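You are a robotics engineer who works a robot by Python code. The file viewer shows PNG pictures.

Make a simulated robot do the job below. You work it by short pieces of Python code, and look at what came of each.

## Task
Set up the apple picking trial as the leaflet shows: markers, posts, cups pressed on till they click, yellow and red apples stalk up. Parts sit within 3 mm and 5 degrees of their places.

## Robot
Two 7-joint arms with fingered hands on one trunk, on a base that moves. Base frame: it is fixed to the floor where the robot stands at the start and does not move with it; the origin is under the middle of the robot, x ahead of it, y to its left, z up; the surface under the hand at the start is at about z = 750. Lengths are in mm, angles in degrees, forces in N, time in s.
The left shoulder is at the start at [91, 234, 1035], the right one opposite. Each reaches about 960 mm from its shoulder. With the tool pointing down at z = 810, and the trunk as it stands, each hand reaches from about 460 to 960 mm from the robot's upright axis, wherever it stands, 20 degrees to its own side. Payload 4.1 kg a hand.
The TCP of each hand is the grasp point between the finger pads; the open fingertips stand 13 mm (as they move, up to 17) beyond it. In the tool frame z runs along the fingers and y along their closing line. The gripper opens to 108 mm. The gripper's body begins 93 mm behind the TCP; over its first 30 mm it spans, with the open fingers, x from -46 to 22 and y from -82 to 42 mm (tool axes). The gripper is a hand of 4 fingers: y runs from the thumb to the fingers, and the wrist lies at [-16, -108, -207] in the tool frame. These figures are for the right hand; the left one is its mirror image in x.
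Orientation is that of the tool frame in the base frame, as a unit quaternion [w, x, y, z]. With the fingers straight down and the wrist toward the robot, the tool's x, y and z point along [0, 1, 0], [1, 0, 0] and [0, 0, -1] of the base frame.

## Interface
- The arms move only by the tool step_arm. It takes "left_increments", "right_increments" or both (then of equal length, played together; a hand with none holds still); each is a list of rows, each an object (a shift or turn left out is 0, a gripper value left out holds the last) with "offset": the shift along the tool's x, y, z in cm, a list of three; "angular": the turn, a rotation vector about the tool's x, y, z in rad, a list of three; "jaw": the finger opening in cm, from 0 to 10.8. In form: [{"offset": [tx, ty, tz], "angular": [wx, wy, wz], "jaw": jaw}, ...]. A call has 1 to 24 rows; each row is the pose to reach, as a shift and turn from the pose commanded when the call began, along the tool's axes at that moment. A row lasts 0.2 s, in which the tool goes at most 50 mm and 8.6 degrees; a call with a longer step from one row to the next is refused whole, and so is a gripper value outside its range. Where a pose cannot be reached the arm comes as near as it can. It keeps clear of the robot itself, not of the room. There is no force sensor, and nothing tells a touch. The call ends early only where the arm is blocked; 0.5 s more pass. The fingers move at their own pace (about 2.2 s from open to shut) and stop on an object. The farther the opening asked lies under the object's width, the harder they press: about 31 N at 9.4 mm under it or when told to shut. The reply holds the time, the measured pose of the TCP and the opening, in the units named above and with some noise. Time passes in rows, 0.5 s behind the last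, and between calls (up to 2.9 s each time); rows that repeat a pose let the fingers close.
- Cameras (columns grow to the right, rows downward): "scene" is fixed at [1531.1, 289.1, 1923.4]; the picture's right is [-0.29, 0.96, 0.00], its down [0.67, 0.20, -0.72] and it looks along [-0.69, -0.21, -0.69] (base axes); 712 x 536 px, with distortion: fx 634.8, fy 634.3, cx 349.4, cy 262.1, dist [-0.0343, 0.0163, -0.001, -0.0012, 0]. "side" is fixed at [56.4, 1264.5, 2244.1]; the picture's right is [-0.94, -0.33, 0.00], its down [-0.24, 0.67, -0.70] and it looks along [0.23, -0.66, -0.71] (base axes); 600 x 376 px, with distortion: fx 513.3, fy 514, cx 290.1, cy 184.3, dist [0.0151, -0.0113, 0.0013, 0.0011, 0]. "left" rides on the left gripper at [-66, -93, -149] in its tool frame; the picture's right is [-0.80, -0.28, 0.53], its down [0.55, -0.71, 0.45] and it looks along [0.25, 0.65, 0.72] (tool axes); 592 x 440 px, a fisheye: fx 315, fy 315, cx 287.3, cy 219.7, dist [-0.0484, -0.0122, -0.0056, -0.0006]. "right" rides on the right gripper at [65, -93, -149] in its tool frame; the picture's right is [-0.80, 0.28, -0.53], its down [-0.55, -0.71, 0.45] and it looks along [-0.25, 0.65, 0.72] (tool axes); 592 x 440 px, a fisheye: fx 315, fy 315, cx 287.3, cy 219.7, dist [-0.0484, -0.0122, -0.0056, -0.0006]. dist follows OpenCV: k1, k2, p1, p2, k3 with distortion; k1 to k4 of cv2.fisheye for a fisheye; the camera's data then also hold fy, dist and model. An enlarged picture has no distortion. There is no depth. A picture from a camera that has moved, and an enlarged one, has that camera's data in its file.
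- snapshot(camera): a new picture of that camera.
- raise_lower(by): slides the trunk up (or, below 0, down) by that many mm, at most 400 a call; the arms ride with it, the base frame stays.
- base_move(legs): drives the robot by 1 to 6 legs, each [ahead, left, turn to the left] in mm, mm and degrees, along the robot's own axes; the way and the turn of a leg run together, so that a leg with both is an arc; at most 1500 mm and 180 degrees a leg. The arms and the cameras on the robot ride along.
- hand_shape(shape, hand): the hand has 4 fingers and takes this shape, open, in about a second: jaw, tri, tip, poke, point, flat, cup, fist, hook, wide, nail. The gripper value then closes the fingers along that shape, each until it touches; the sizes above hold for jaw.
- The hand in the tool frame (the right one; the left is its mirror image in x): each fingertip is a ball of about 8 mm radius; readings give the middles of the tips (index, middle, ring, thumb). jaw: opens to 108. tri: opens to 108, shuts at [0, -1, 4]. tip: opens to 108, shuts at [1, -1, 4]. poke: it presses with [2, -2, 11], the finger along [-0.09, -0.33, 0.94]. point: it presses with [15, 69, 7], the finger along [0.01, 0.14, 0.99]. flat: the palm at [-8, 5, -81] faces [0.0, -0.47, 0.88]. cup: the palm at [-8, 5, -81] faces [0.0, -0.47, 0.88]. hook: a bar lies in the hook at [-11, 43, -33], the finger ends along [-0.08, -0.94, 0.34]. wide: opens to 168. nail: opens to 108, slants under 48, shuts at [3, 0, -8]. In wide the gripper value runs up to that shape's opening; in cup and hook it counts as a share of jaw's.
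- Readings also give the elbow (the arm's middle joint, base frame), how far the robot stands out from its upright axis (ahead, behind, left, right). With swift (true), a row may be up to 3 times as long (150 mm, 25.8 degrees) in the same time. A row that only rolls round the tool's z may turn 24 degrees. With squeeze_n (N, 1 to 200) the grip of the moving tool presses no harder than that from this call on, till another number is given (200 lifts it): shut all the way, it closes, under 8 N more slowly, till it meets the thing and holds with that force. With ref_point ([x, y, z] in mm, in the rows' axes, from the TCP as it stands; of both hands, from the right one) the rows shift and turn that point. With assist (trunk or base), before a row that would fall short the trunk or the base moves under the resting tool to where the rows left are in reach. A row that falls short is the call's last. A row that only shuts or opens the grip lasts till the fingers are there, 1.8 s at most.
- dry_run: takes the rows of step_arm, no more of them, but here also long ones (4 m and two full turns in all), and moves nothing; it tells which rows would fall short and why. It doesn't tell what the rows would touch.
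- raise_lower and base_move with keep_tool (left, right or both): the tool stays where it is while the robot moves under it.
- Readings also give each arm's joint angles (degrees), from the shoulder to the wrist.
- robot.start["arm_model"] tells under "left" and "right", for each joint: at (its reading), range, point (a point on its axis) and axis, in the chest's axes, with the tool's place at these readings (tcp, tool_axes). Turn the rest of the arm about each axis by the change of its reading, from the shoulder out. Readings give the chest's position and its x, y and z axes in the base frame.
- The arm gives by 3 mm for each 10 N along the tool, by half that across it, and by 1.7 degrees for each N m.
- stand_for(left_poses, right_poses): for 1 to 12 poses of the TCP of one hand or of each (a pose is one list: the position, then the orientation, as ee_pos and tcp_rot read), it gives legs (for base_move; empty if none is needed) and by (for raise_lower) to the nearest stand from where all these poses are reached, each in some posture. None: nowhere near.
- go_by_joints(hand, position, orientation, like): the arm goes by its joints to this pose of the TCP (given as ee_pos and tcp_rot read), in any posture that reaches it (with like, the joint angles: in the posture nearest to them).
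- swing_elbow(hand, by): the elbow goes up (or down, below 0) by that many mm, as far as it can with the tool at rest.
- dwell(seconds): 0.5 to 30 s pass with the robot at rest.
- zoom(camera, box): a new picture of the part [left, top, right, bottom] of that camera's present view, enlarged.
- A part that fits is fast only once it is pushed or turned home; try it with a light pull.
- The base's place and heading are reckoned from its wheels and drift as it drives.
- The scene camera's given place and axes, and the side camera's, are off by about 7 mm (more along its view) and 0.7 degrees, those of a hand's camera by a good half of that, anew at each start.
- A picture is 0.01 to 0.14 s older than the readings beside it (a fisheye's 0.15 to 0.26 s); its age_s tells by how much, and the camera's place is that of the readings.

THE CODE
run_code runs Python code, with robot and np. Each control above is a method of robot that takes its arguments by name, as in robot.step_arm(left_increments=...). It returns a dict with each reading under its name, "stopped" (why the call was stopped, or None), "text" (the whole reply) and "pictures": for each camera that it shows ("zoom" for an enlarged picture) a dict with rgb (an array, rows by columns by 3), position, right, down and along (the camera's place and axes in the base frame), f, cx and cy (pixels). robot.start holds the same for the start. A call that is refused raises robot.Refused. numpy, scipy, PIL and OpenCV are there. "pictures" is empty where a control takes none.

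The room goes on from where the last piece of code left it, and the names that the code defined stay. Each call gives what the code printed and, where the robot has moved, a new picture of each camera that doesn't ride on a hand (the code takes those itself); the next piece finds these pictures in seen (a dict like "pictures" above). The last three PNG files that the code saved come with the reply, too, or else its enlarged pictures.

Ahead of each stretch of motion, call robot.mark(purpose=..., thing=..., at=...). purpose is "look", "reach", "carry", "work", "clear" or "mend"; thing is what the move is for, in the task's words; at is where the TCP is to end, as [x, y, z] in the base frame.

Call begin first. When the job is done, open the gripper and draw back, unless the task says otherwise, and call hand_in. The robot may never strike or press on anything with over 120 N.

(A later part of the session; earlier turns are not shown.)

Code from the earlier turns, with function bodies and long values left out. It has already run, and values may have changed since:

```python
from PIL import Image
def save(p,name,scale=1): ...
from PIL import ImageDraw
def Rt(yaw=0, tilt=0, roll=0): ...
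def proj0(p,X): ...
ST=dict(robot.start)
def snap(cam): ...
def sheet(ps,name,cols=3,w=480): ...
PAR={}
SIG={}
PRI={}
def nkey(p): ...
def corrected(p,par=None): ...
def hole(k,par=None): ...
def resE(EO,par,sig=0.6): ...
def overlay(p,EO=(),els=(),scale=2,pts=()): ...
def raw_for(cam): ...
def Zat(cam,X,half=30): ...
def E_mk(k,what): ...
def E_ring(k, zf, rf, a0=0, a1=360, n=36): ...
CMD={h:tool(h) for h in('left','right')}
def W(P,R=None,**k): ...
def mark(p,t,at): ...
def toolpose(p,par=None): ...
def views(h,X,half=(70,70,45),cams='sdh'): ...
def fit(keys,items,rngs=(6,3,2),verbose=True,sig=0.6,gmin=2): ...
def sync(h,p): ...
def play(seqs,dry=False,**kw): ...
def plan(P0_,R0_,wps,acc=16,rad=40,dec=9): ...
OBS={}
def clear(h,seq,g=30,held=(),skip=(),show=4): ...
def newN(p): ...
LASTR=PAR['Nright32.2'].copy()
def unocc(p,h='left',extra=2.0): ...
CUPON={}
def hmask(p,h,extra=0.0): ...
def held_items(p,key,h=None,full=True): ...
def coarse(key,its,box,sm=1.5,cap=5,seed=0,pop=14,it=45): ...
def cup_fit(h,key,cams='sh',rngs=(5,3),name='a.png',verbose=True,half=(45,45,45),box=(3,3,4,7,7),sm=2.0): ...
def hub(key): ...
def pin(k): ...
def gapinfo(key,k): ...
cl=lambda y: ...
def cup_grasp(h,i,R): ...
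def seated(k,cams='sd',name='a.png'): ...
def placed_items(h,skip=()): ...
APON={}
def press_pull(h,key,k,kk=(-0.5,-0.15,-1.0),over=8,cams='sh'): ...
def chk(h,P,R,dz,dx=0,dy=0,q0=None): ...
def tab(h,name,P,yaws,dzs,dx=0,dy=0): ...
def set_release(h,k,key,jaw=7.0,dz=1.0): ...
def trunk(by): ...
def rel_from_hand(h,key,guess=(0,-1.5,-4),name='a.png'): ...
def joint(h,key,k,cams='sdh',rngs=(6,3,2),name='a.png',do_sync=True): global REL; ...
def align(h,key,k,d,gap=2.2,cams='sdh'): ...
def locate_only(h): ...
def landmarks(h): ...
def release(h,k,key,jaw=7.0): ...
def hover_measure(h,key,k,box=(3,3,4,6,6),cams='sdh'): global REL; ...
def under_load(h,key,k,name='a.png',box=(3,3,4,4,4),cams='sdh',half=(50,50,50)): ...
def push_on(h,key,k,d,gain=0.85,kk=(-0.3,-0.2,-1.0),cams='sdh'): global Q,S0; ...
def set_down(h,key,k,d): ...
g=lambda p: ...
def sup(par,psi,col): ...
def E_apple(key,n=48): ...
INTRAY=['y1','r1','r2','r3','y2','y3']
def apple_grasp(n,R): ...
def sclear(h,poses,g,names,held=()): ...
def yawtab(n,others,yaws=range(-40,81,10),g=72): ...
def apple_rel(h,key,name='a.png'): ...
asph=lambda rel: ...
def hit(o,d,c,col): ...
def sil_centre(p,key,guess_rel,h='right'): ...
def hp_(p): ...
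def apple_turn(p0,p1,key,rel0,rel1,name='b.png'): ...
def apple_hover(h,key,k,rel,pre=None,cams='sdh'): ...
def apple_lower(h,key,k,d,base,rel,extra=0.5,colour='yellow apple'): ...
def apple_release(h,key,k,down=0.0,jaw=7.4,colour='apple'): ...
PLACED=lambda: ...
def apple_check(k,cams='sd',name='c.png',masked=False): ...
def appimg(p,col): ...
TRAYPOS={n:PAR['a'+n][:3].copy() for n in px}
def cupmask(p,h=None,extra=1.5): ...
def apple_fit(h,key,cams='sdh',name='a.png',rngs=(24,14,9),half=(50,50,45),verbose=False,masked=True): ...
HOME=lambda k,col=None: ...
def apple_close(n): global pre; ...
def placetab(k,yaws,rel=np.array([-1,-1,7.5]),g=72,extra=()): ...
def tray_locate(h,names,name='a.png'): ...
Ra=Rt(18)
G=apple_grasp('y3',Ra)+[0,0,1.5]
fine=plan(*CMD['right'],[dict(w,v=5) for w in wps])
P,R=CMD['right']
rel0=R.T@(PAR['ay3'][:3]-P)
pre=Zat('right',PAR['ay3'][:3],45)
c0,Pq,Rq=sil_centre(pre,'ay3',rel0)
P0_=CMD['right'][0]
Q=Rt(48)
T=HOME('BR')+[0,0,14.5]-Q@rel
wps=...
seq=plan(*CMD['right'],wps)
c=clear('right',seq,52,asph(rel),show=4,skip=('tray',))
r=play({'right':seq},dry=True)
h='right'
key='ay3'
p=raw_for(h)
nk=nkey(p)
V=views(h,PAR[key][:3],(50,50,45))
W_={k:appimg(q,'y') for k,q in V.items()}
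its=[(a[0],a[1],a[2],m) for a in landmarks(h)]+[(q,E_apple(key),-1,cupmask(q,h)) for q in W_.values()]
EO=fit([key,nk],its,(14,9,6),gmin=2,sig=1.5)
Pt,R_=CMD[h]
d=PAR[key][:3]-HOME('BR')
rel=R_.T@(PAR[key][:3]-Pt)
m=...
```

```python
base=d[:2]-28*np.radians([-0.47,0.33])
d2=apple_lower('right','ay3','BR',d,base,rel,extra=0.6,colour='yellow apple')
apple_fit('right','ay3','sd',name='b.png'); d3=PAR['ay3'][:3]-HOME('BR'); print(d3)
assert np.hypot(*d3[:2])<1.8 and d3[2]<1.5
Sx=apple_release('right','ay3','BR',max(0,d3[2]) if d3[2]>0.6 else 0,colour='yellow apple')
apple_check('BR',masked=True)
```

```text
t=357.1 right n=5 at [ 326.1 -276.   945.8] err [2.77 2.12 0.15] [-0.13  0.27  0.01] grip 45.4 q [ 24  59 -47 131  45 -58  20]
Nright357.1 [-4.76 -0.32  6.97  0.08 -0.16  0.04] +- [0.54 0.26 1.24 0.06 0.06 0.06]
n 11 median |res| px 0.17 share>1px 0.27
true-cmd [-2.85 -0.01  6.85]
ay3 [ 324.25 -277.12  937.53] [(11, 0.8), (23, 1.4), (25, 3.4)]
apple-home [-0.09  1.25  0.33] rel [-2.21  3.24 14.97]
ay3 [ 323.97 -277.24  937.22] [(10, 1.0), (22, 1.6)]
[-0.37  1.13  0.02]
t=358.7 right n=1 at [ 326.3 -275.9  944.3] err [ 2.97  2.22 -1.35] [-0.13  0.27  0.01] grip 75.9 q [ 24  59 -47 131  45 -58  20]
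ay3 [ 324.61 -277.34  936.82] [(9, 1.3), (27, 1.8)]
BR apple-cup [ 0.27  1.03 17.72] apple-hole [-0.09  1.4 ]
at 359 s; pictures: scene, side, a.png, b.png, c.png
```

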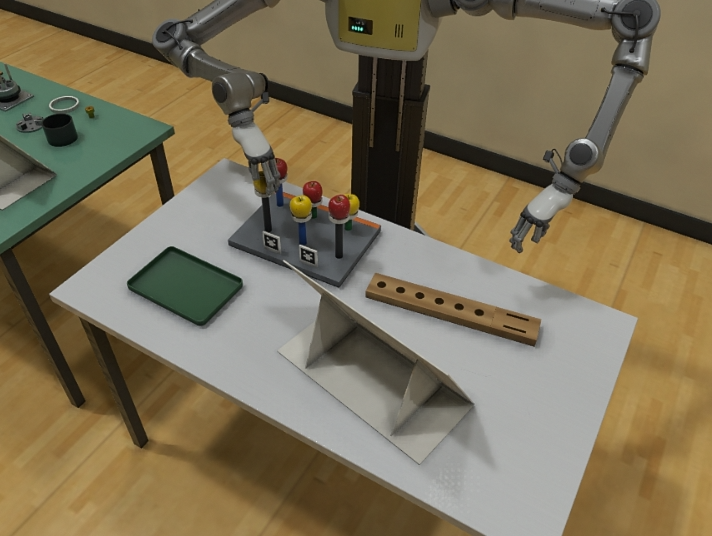

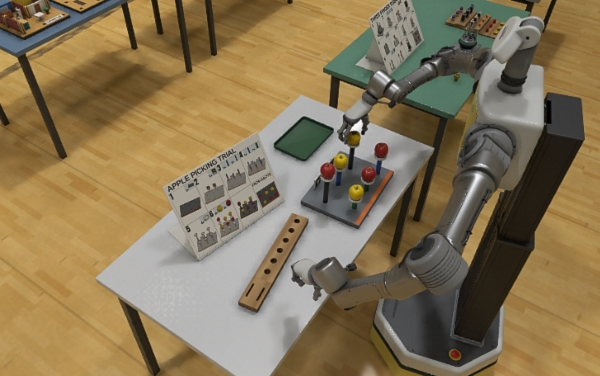

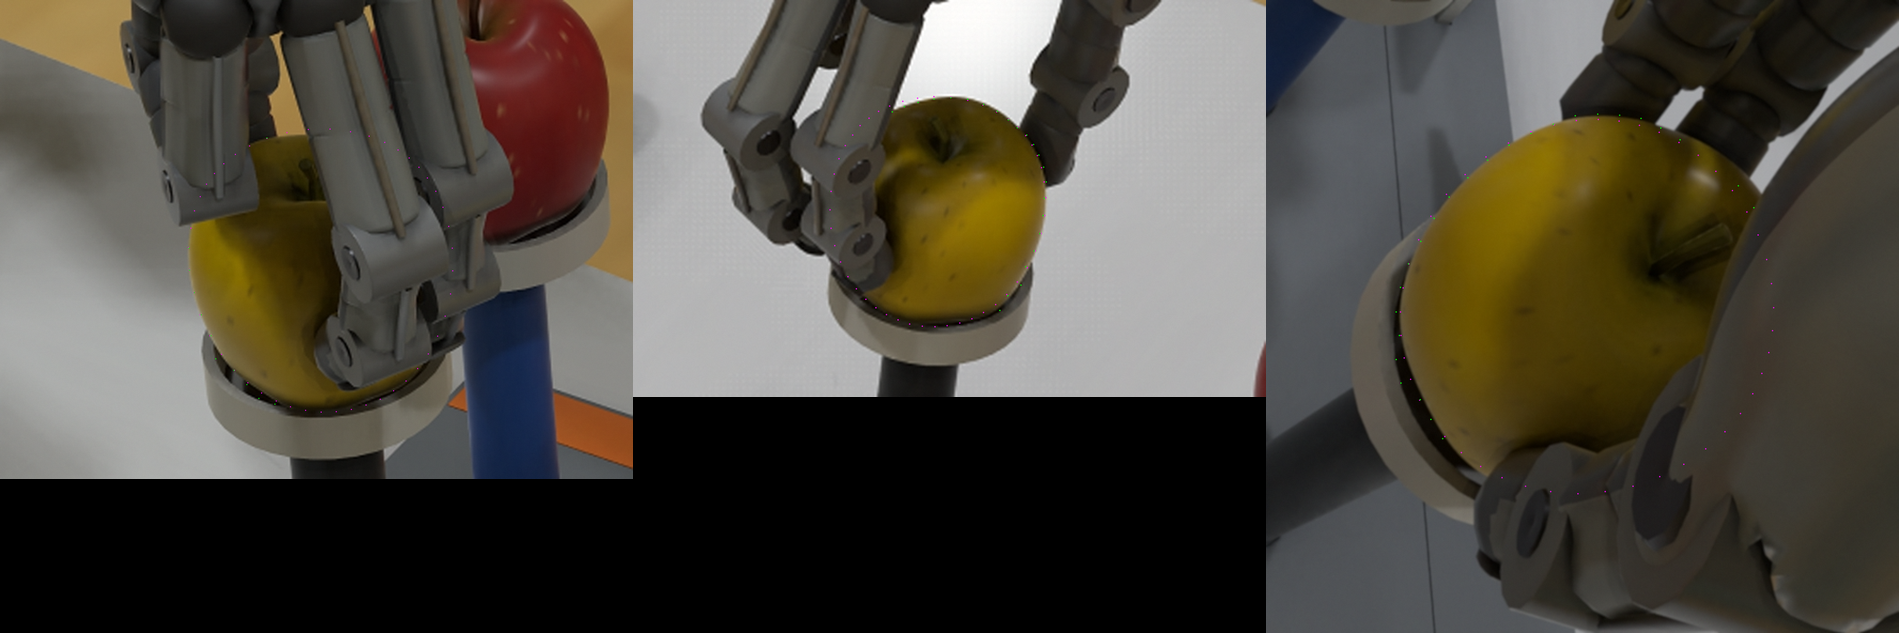

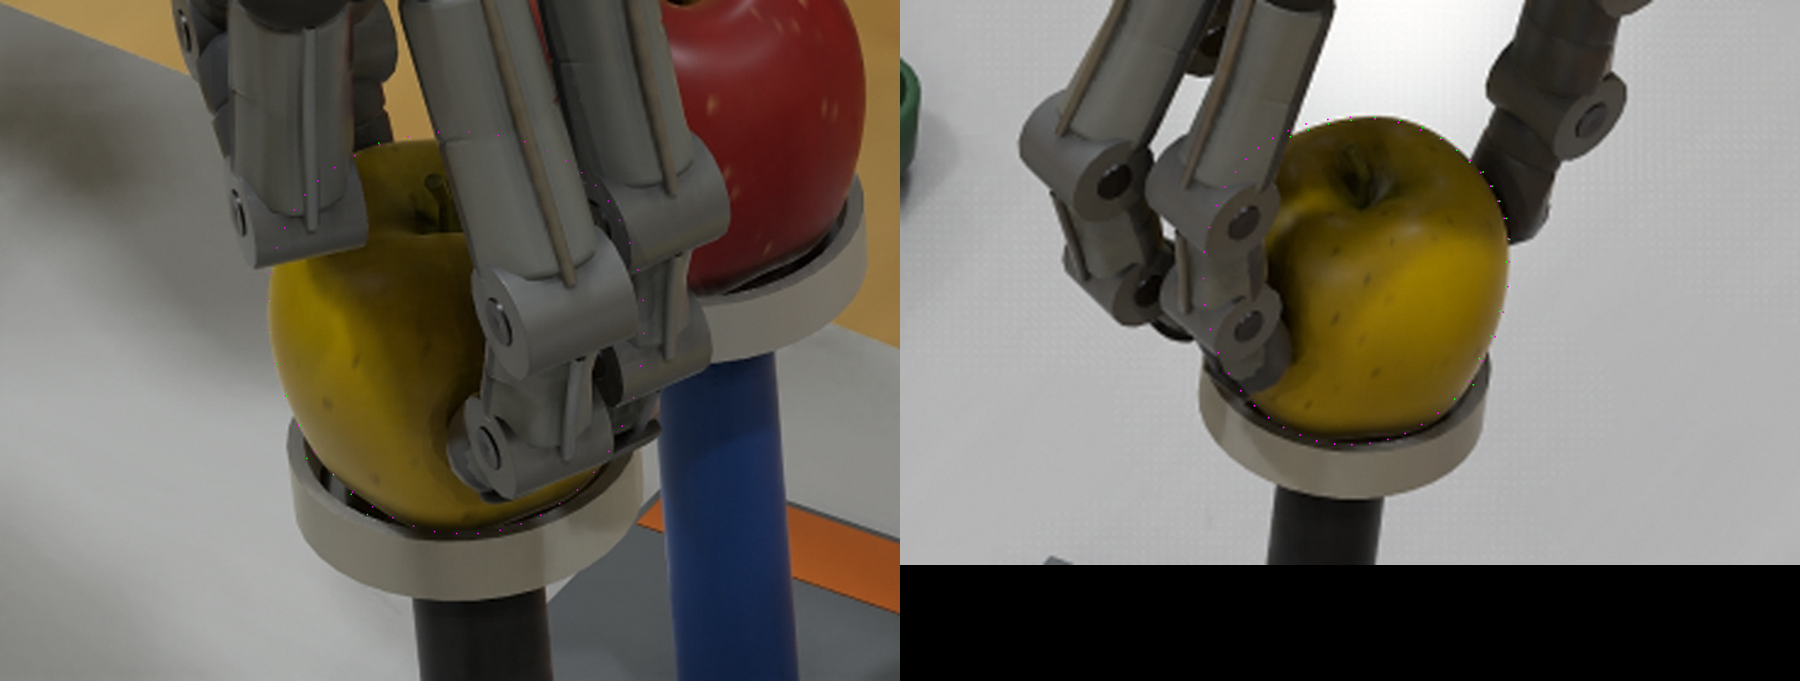

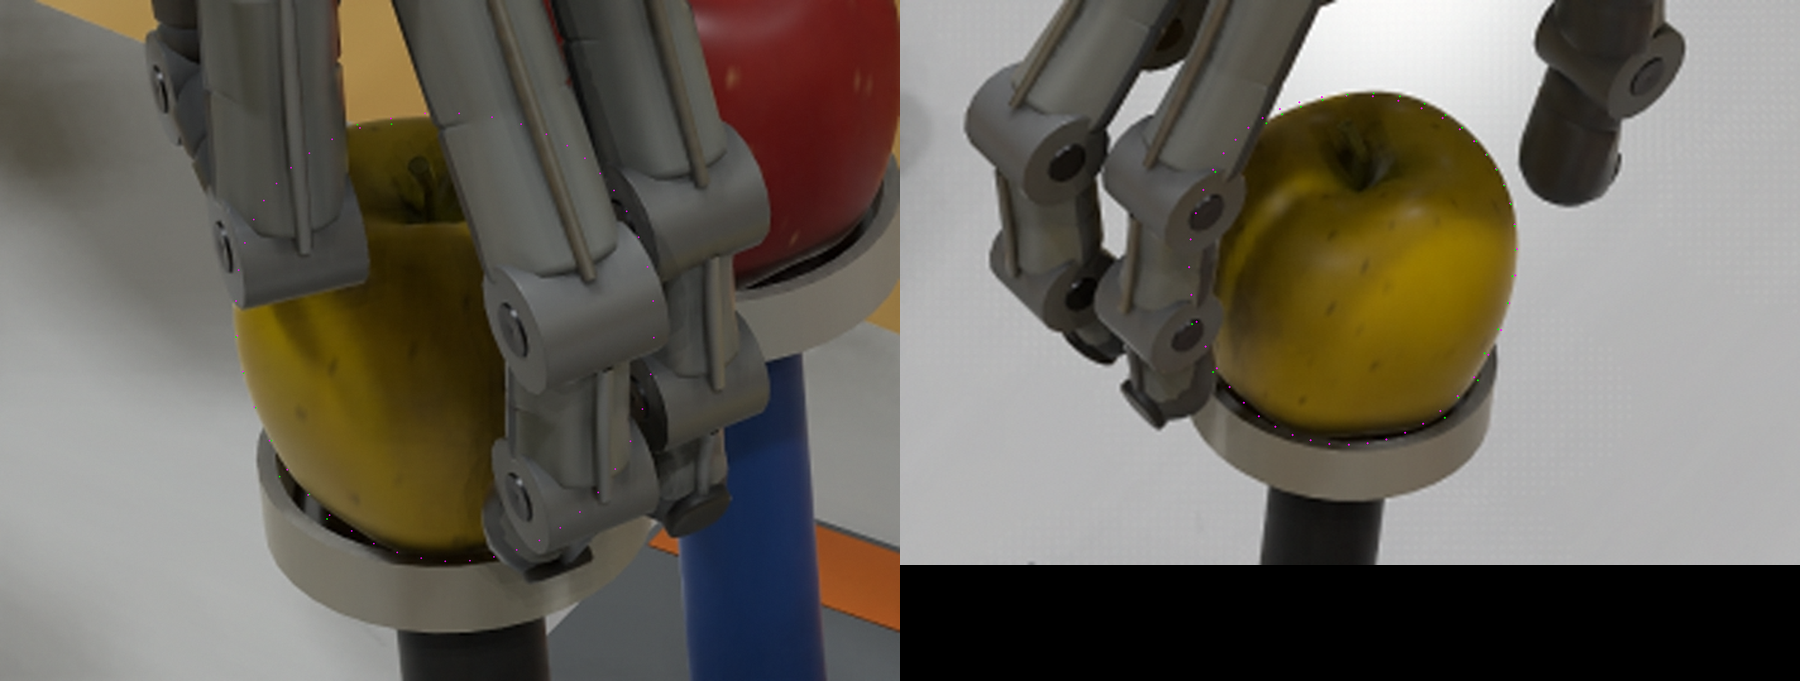

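```python
Q=CMD['right'][1]; E=np.array([390,-560,1030.])
wps=[W(Sx+[0,0,60],v=30,r=15),W(Sx+[30,-70,78],Q,r=40),W(E,Rt(60),jaw=10.8)]
seq=plan(*CMD['right'],wps); c=clear('right',seq,76,show=3); fine=plan(*CMD['right'],[dict(w,v=5) for w in wps]); b=sclear('right',[s[:2] for s in fine],76,PLACED()); print(b); r=play({'right':seq},dry=True)
assert c>5 and b[0]>3 and 'every row is in reach' in r['text']
mark('clear','yellow apple',E); play({'right':seq+[seq[-1]]})
ims=[]
for k in('FL','FM','FR','BL','BM','BR'):
    apple_check(k,name='t.png'); ims.append(np.array(Image.open('t.png')))
sheet(ims,'a.png',2,950)
C=np.array([300,-175,850.]); save(Zat('scene',C,190),'b.png',2); save(Zat('side',C,190),'c.png',2)
```

```text
12 rows, clearance [('BR', (23.9, 5)), ('BM', (69.4, 0)), ('FR', (80.3, 15))]
(7.6, 'y3', 5)
12 rows; ['every row is in reach']
t=361.6 right n=13 at [ 393.6 -558.1 1030.7] err [3.6 1.9 0.7] [-0.08  0.14 -0.02] grip 103.5 q [ 28  81 -29  98 110 -61 -46]
ay2 [253.46 -69.01 857.13] [(24, 1.0), (37, 0.9)]
FL apple-cup [-0.32  1.46 17.98] apple-hole [-0.32  1.96]
ar2 [ 231.73 -178.64  858.22] [(36, 1.8), (48, 2.3)]
FM apple-cup [-0.42  0.15 19.02] apple-hole [-0.64  0.22]
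ar1 [ 211.01 -286.79  898.26] [(33, 2.7), (48, 1.8)]
FR apple-cup [ 0.35 -0.22 19.1 ] apple-hole [ 0.04 -0.03]
ar3 [367.26 -62.33 936.98] [(34, 1.9), (40, 1.0)]
BL apple-cup [ 0.02  0.65 17.74] apple-hole [-0.25  0.61]
ay1 [ 345.24 -171.07  896.88] [(38, 3.4), (40, 2.2)]
BM apple-cup [-0.4  -0.14 17.78] apple-hole [-0.87 -0.23]
ay3 [ 324.84 -277.62  936.98] [(35, 1.7), (37, 1.6)]
BR apple-cup [ 0.5   0.75 17.88] apple-hole [0.14 1.11]
at 362 s; pictures: scene, side, a.png, b.png, c.png
```

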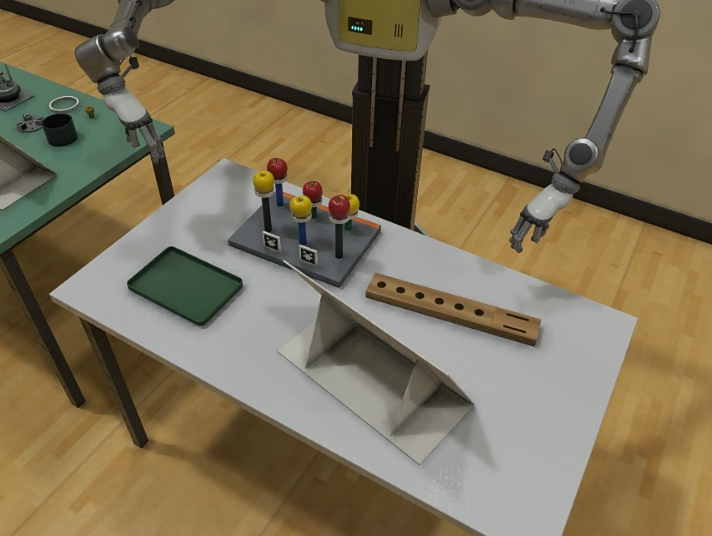

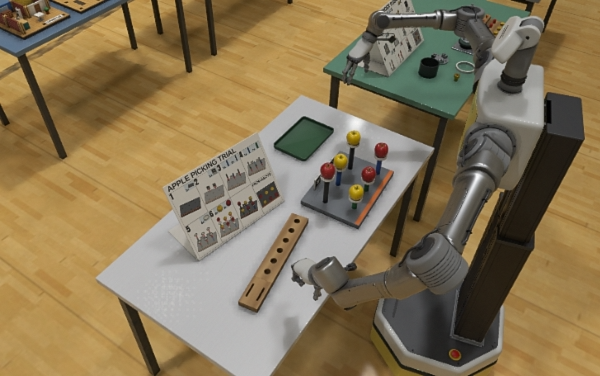

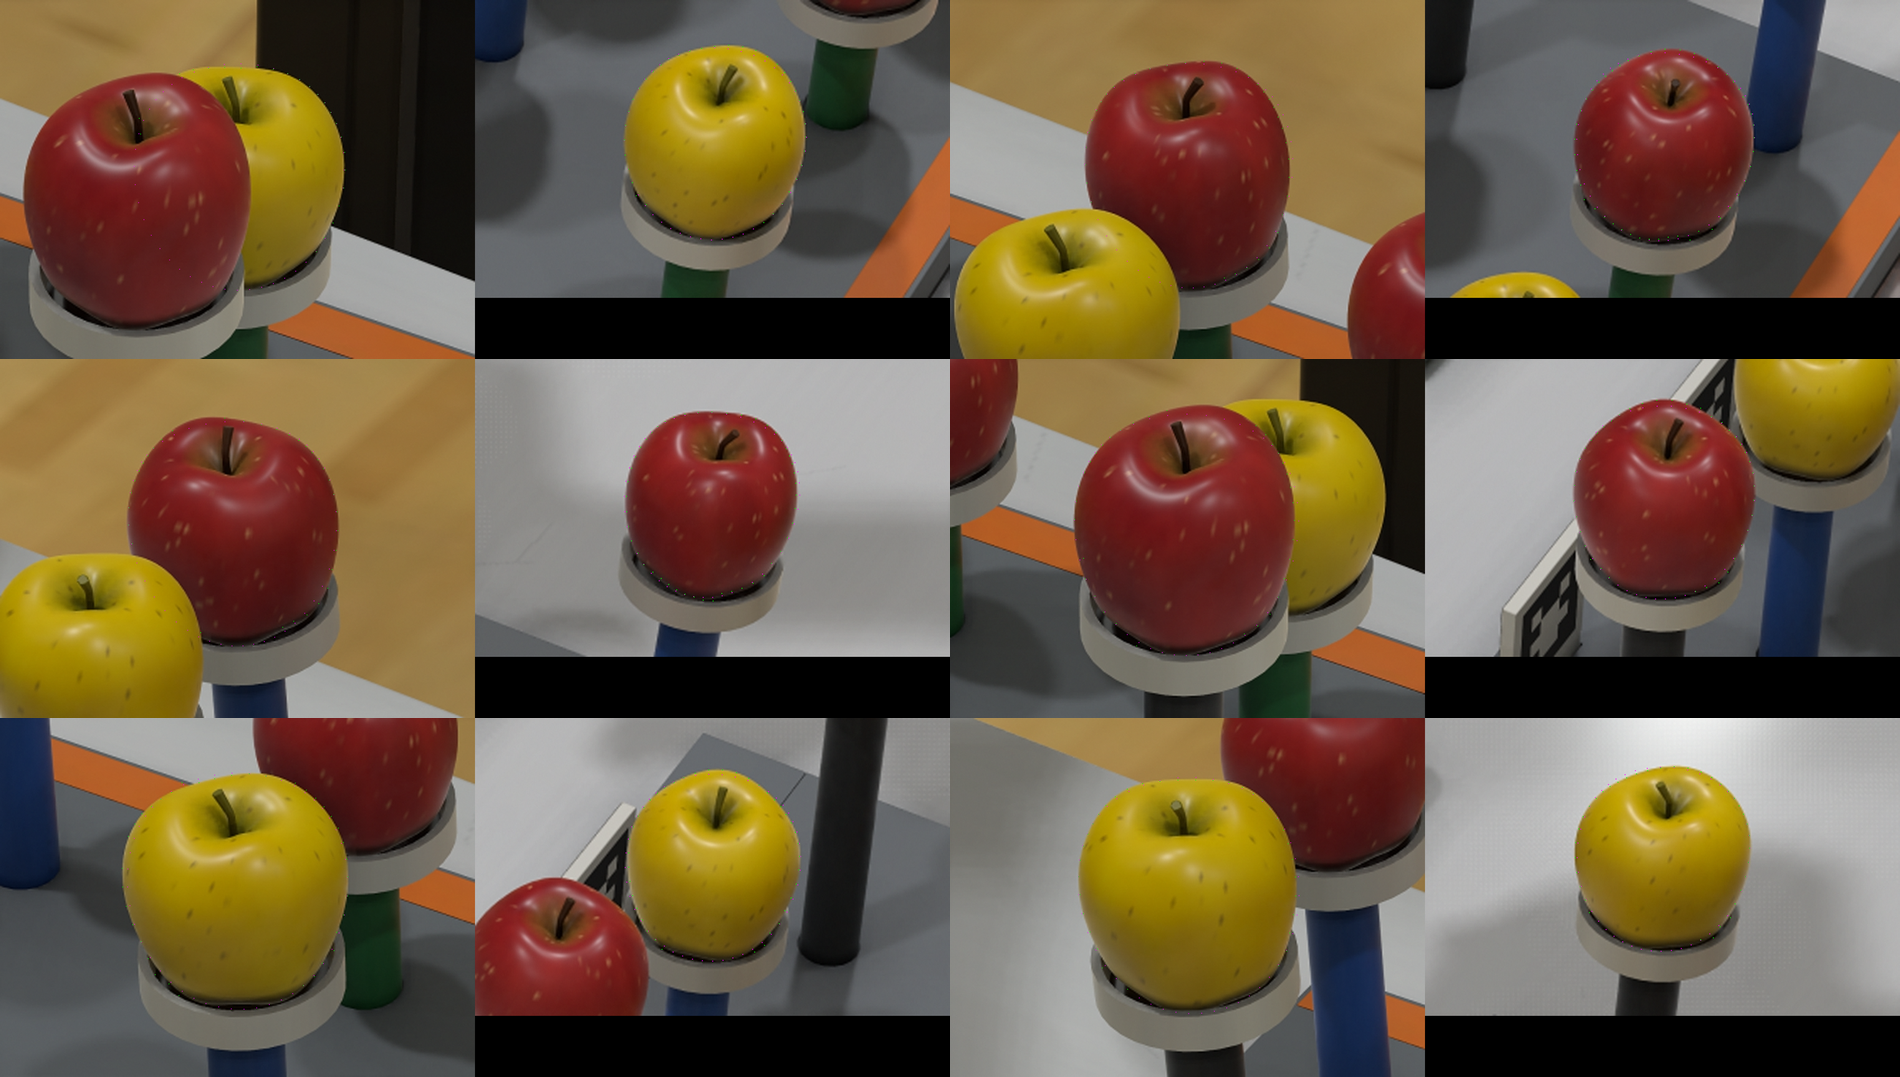

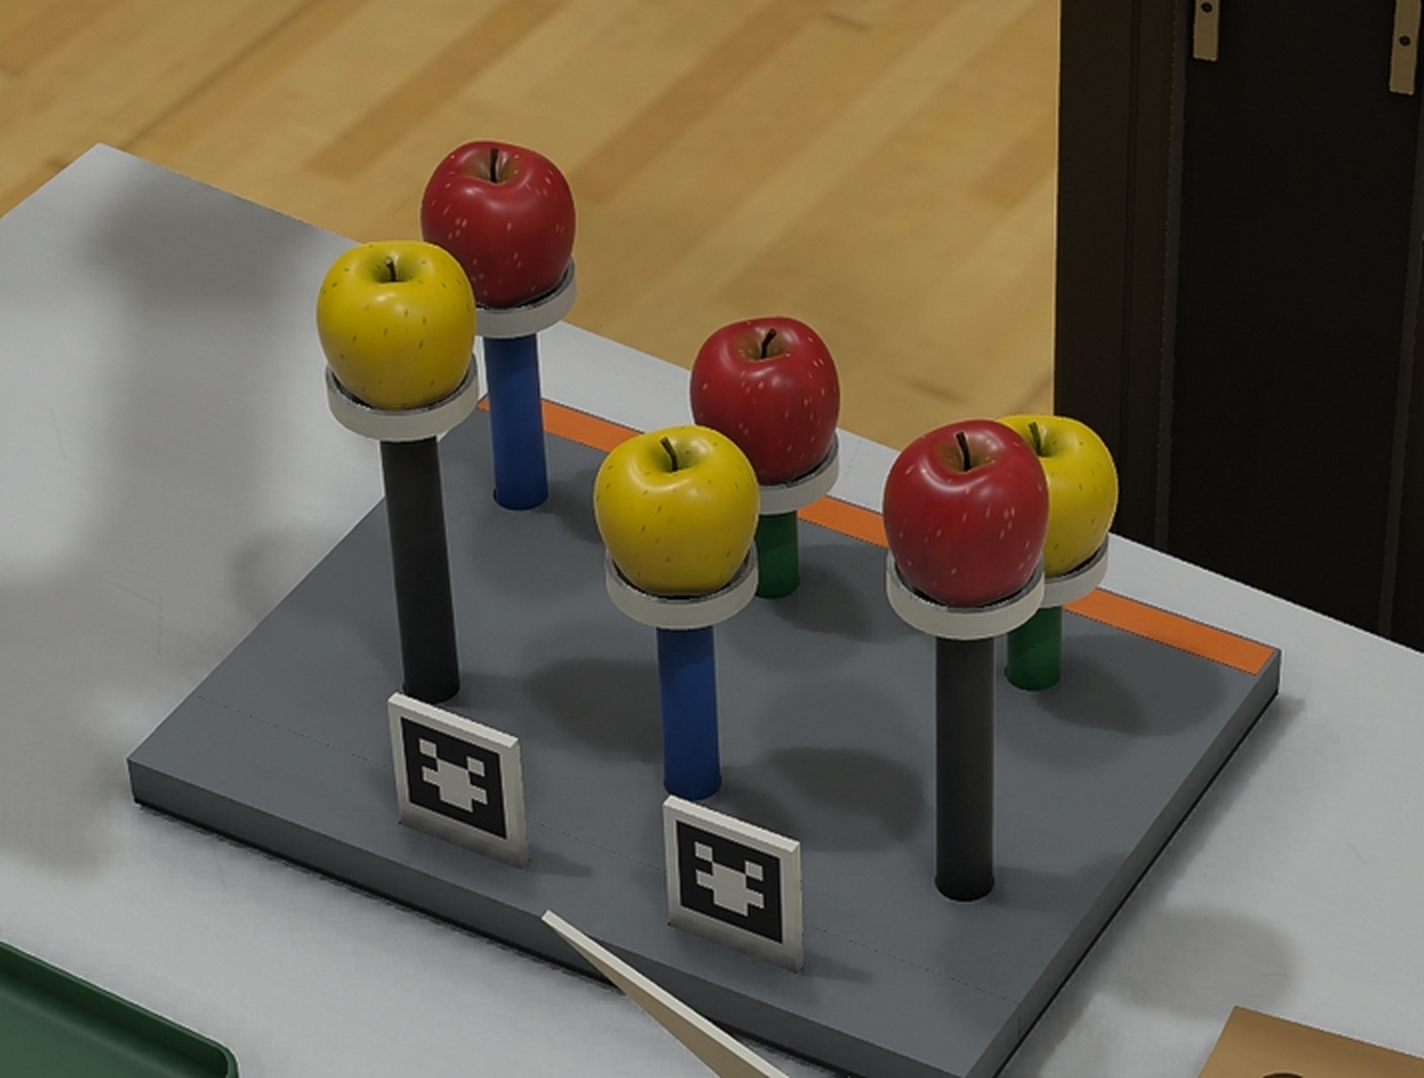

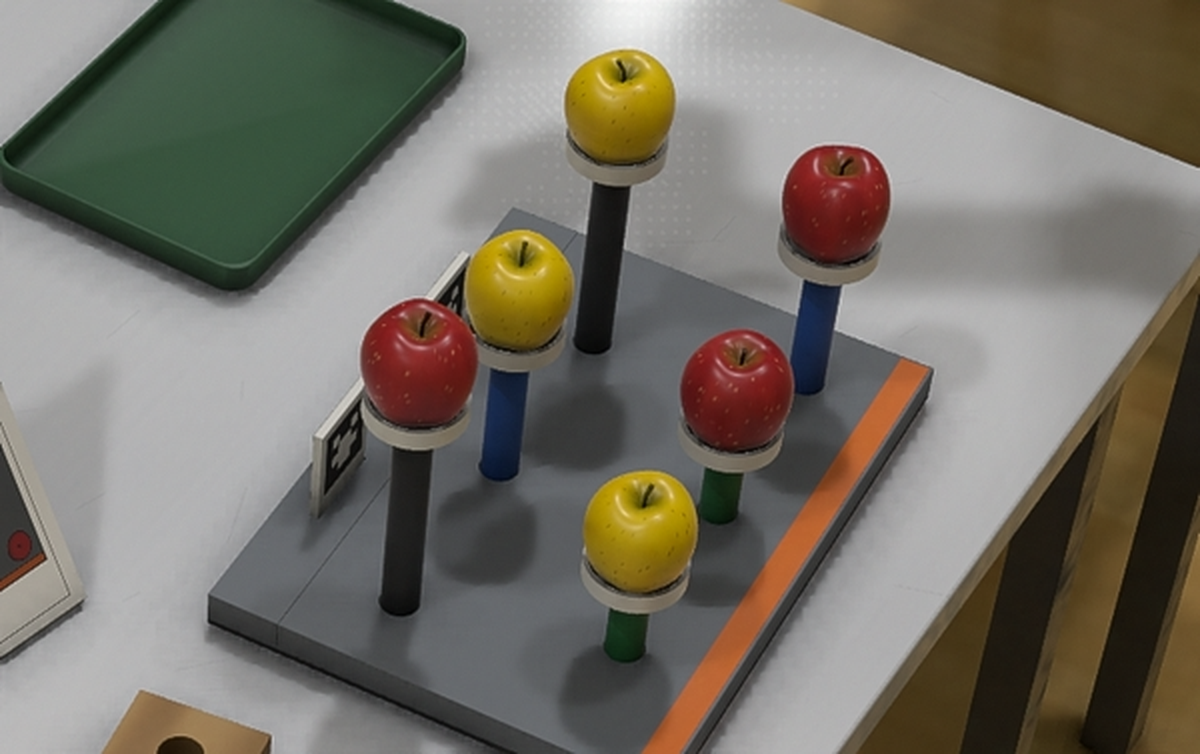

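```python
ims=[]
for k in('FL','FM','FR','BL','BM','BR'):
    c=PAR[APON[k]][:3]
    for cam in('scene','side'):
        p=Zat(cam,np.r_[hole(k)[:2],c[2]+20],14); im=Image.fromarray(p['rgb']); dr=ImageDraw.Draw(im); q=corrected(p)
        for off,colr in((0,(0,255,255)),(3,(255,255,255)),(-3,(255,255,255))):
            for z in np.arange(12,30,1.5):
                u=proj0(q,np.r_[hole(k)[:2],c[2]+z]+off*q['right'])[0]; dr.ellipse([u[0]-1.5,u[1]-1.5,u[0]+1.5,u[1]+1.5],fill=colr)
        dr.text((5,5),k+' '+cam,fill=(255,255,255)); ims.append(np.array(im))
sheet(ims,'a.png',4,480)
# cups under the apples: near rim and lower edge only
for k,u in CUPON.items():
    old=PAR[u].copy(); its=[]
    for cam in('scene','side'):
        p=Zat(cam,old[:3]-[0,0,5],40); its+=[(p,E_ring(u,lambda par:0,lambda par:par['cupd'][0],-80,80,24),0),(p,E_ring(u,lambda par:par['cupe'][2],lambda par:par['cupe'][3],-75,75,24),0)]
    PRI[u]=old.copy(); SIG[u]=np.array([2,2,2,.3,.3]); fit([u],its,(6,3),verbose=False); print(k,'cup-hole',PAR[u][:3]-hole(k),'change',PAR[u][:3]-old[:3])
for m in('m1','m2'):
    old=PAR[m].copy(); PRI[m]=old.copy(); SIG[m]=np.array([2,2,2,1,1,1.]); fit([m],[(Zat('scene',old[:3]-[0,0,25],40),E_mk(m,'pat'),1)],(6,3),verbose=False); print(m,PAR[m],'change',PAR[m]-old)
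sheet([snap('left'),snap('right')],'b.png',2,950)
sheet([Zat('left',PAR['ay2'][:3]+[0,0,-15],60),Zat('right',PAR['ay3'][:3]-[0,0,15],60)],'c.png',2,800)
```

```text
FR cup-hole [ -0.38   0.37 104.23] change [-0.07  0.18  0.12]
FM cup-hole [-0.24  0.08 64.19] change [-0.02  0.    0.04]
FL cup-hole [-0.02  0.47 64.15] change [-0.02 -0.02  0.05]
BL cup-hole [ -0.39   0.03 144.1 ] change [-0.11  0.06 -0.09]
BM cup-hole [ -0.42  -0.06 104.07] change [0.05 0.03 0.02]
BR cup-hole [ -0.35   0.44 144.06] change [0.01 0.07 0.01]
m1 [ 399.07 -237.27  832.09   -0.06   -0.1   -11.55] change [ 0.39  0.25  0.38  0.07 -0.24  0.13]
m2 [ 420.96 -128.93  832.13   -0.09   -0.15  -11.01] change [ 0.44  0.25  0.39 -0.04 -0.22  0.19]
at 362 s; pictures: a.png, b.png, c.png
```

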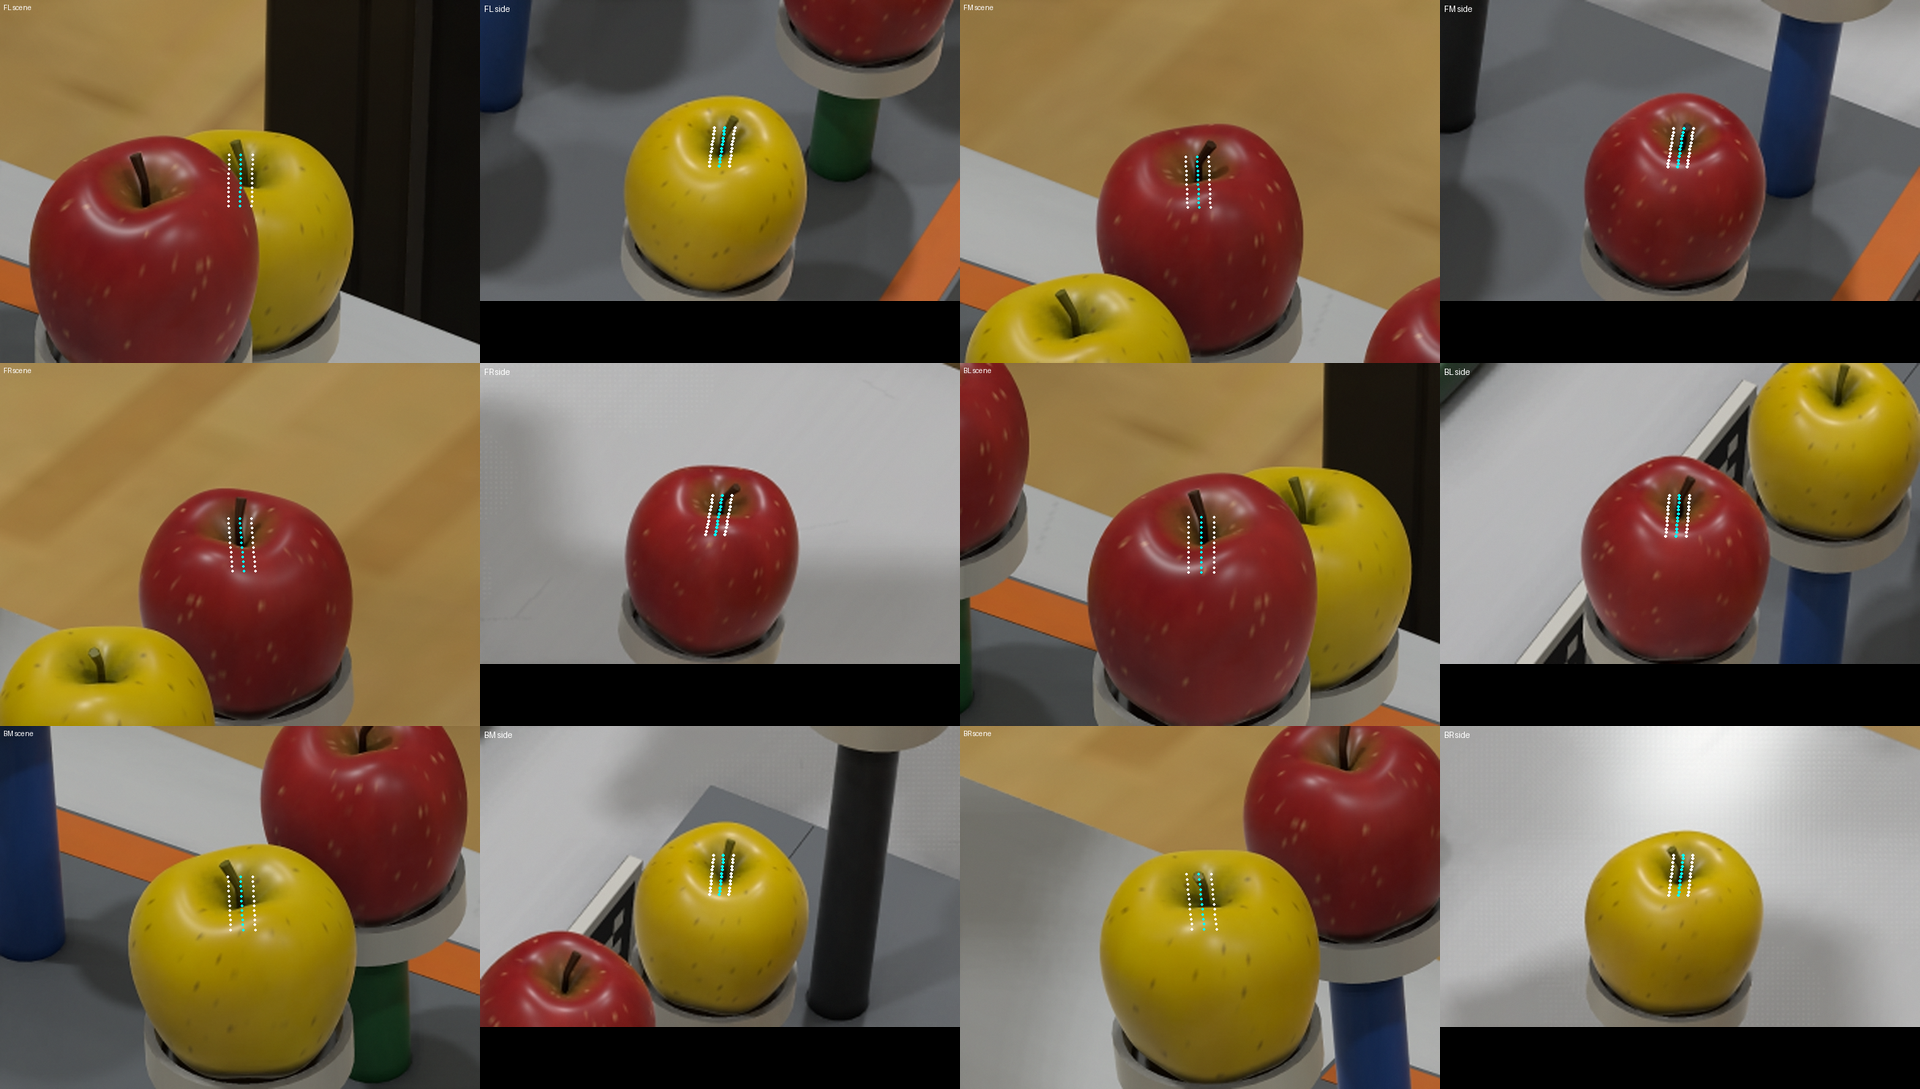

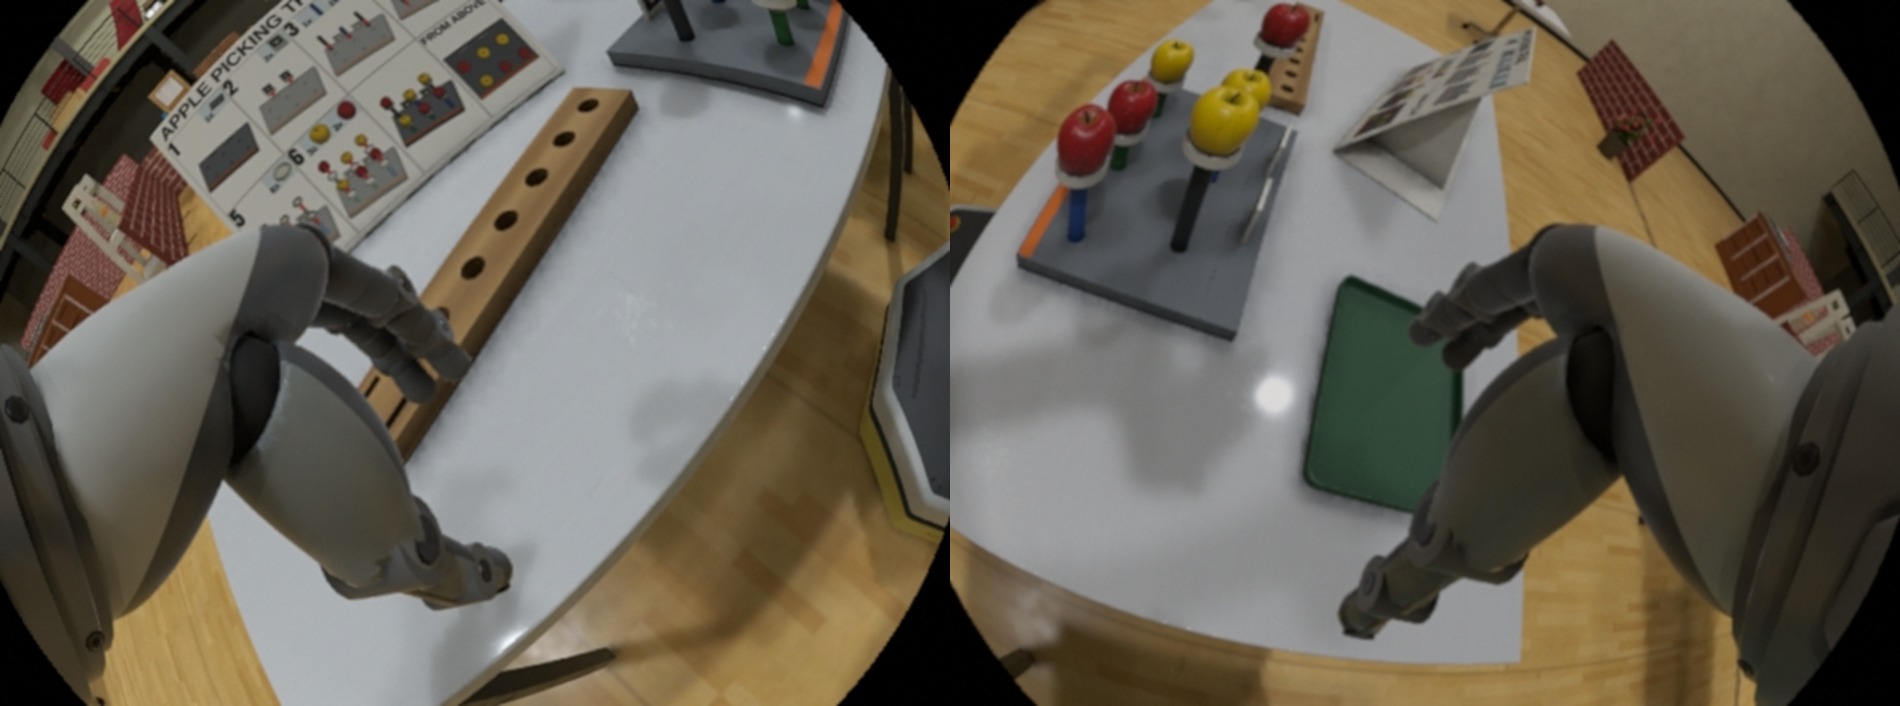

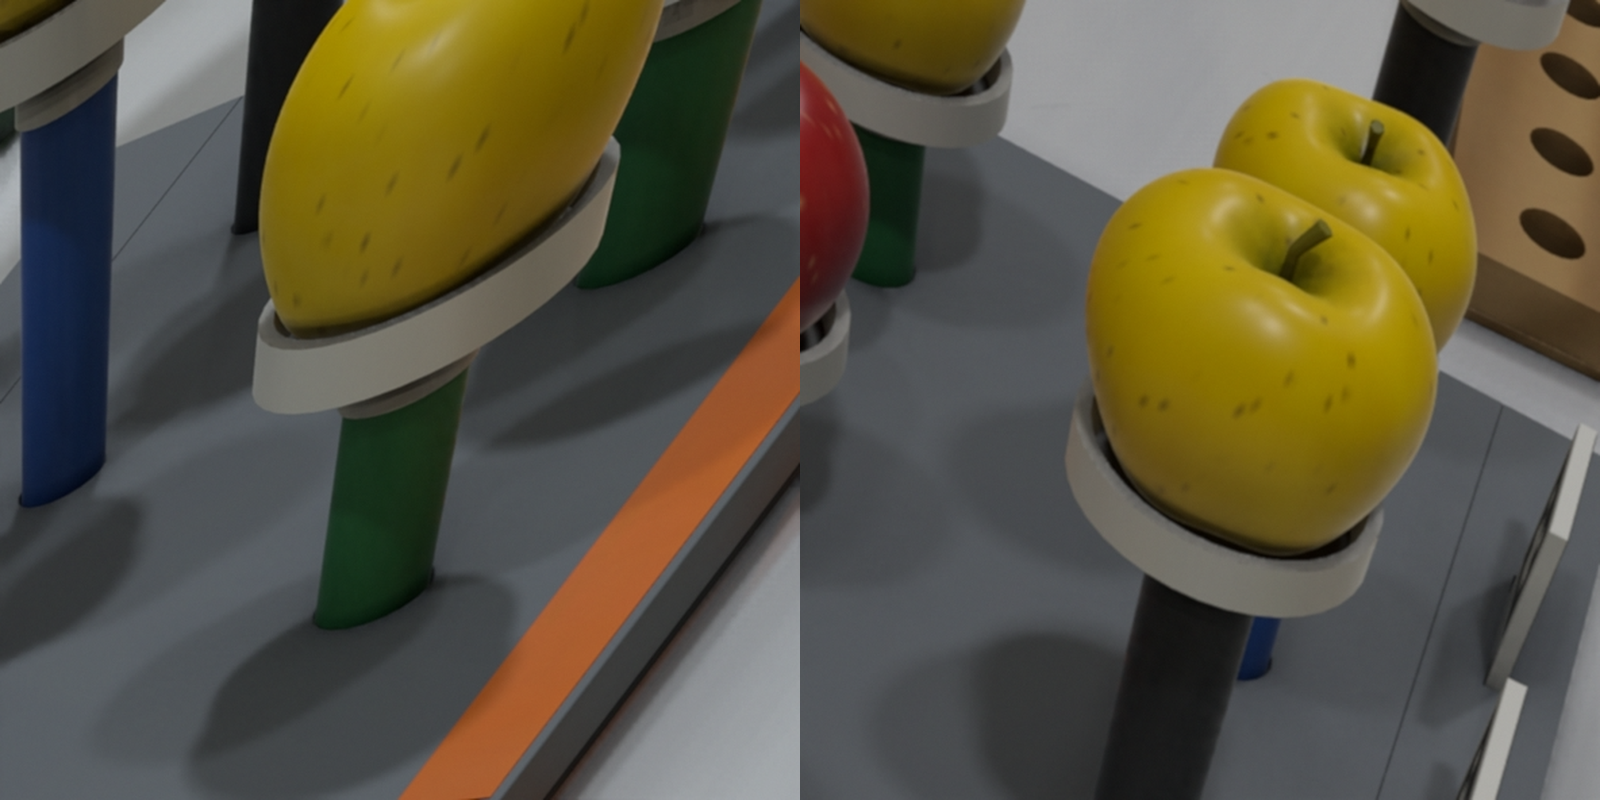

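```python
from PIL import Image
r = robot.snapshot(camera="scene")
Image.fromarray(r["pictures"]["scene"]["rgb"]).save("final_scene.png")
r2 = robot.snapshot(camera="side")
Image.fromarray(r2["pictures"]["side"]["rgb"]).save("final_side.png")
print(r2["text"][:1200])
```

```text
taken
at 362 s; pictures: final_scene.png, final_side.png
```

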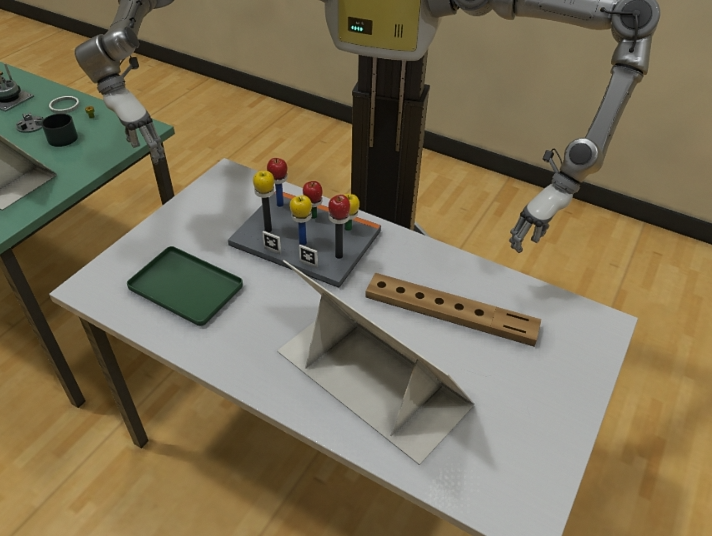

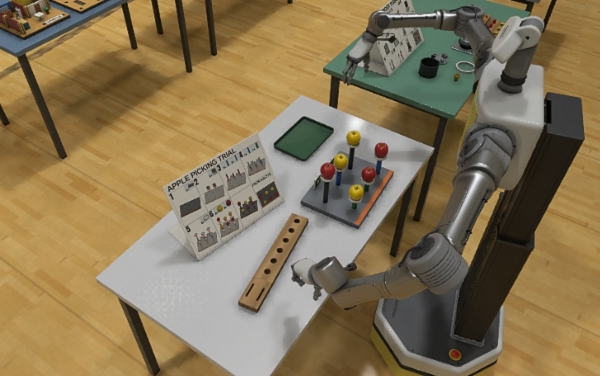

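Request:
hand_in()

```text
Handed in.
```

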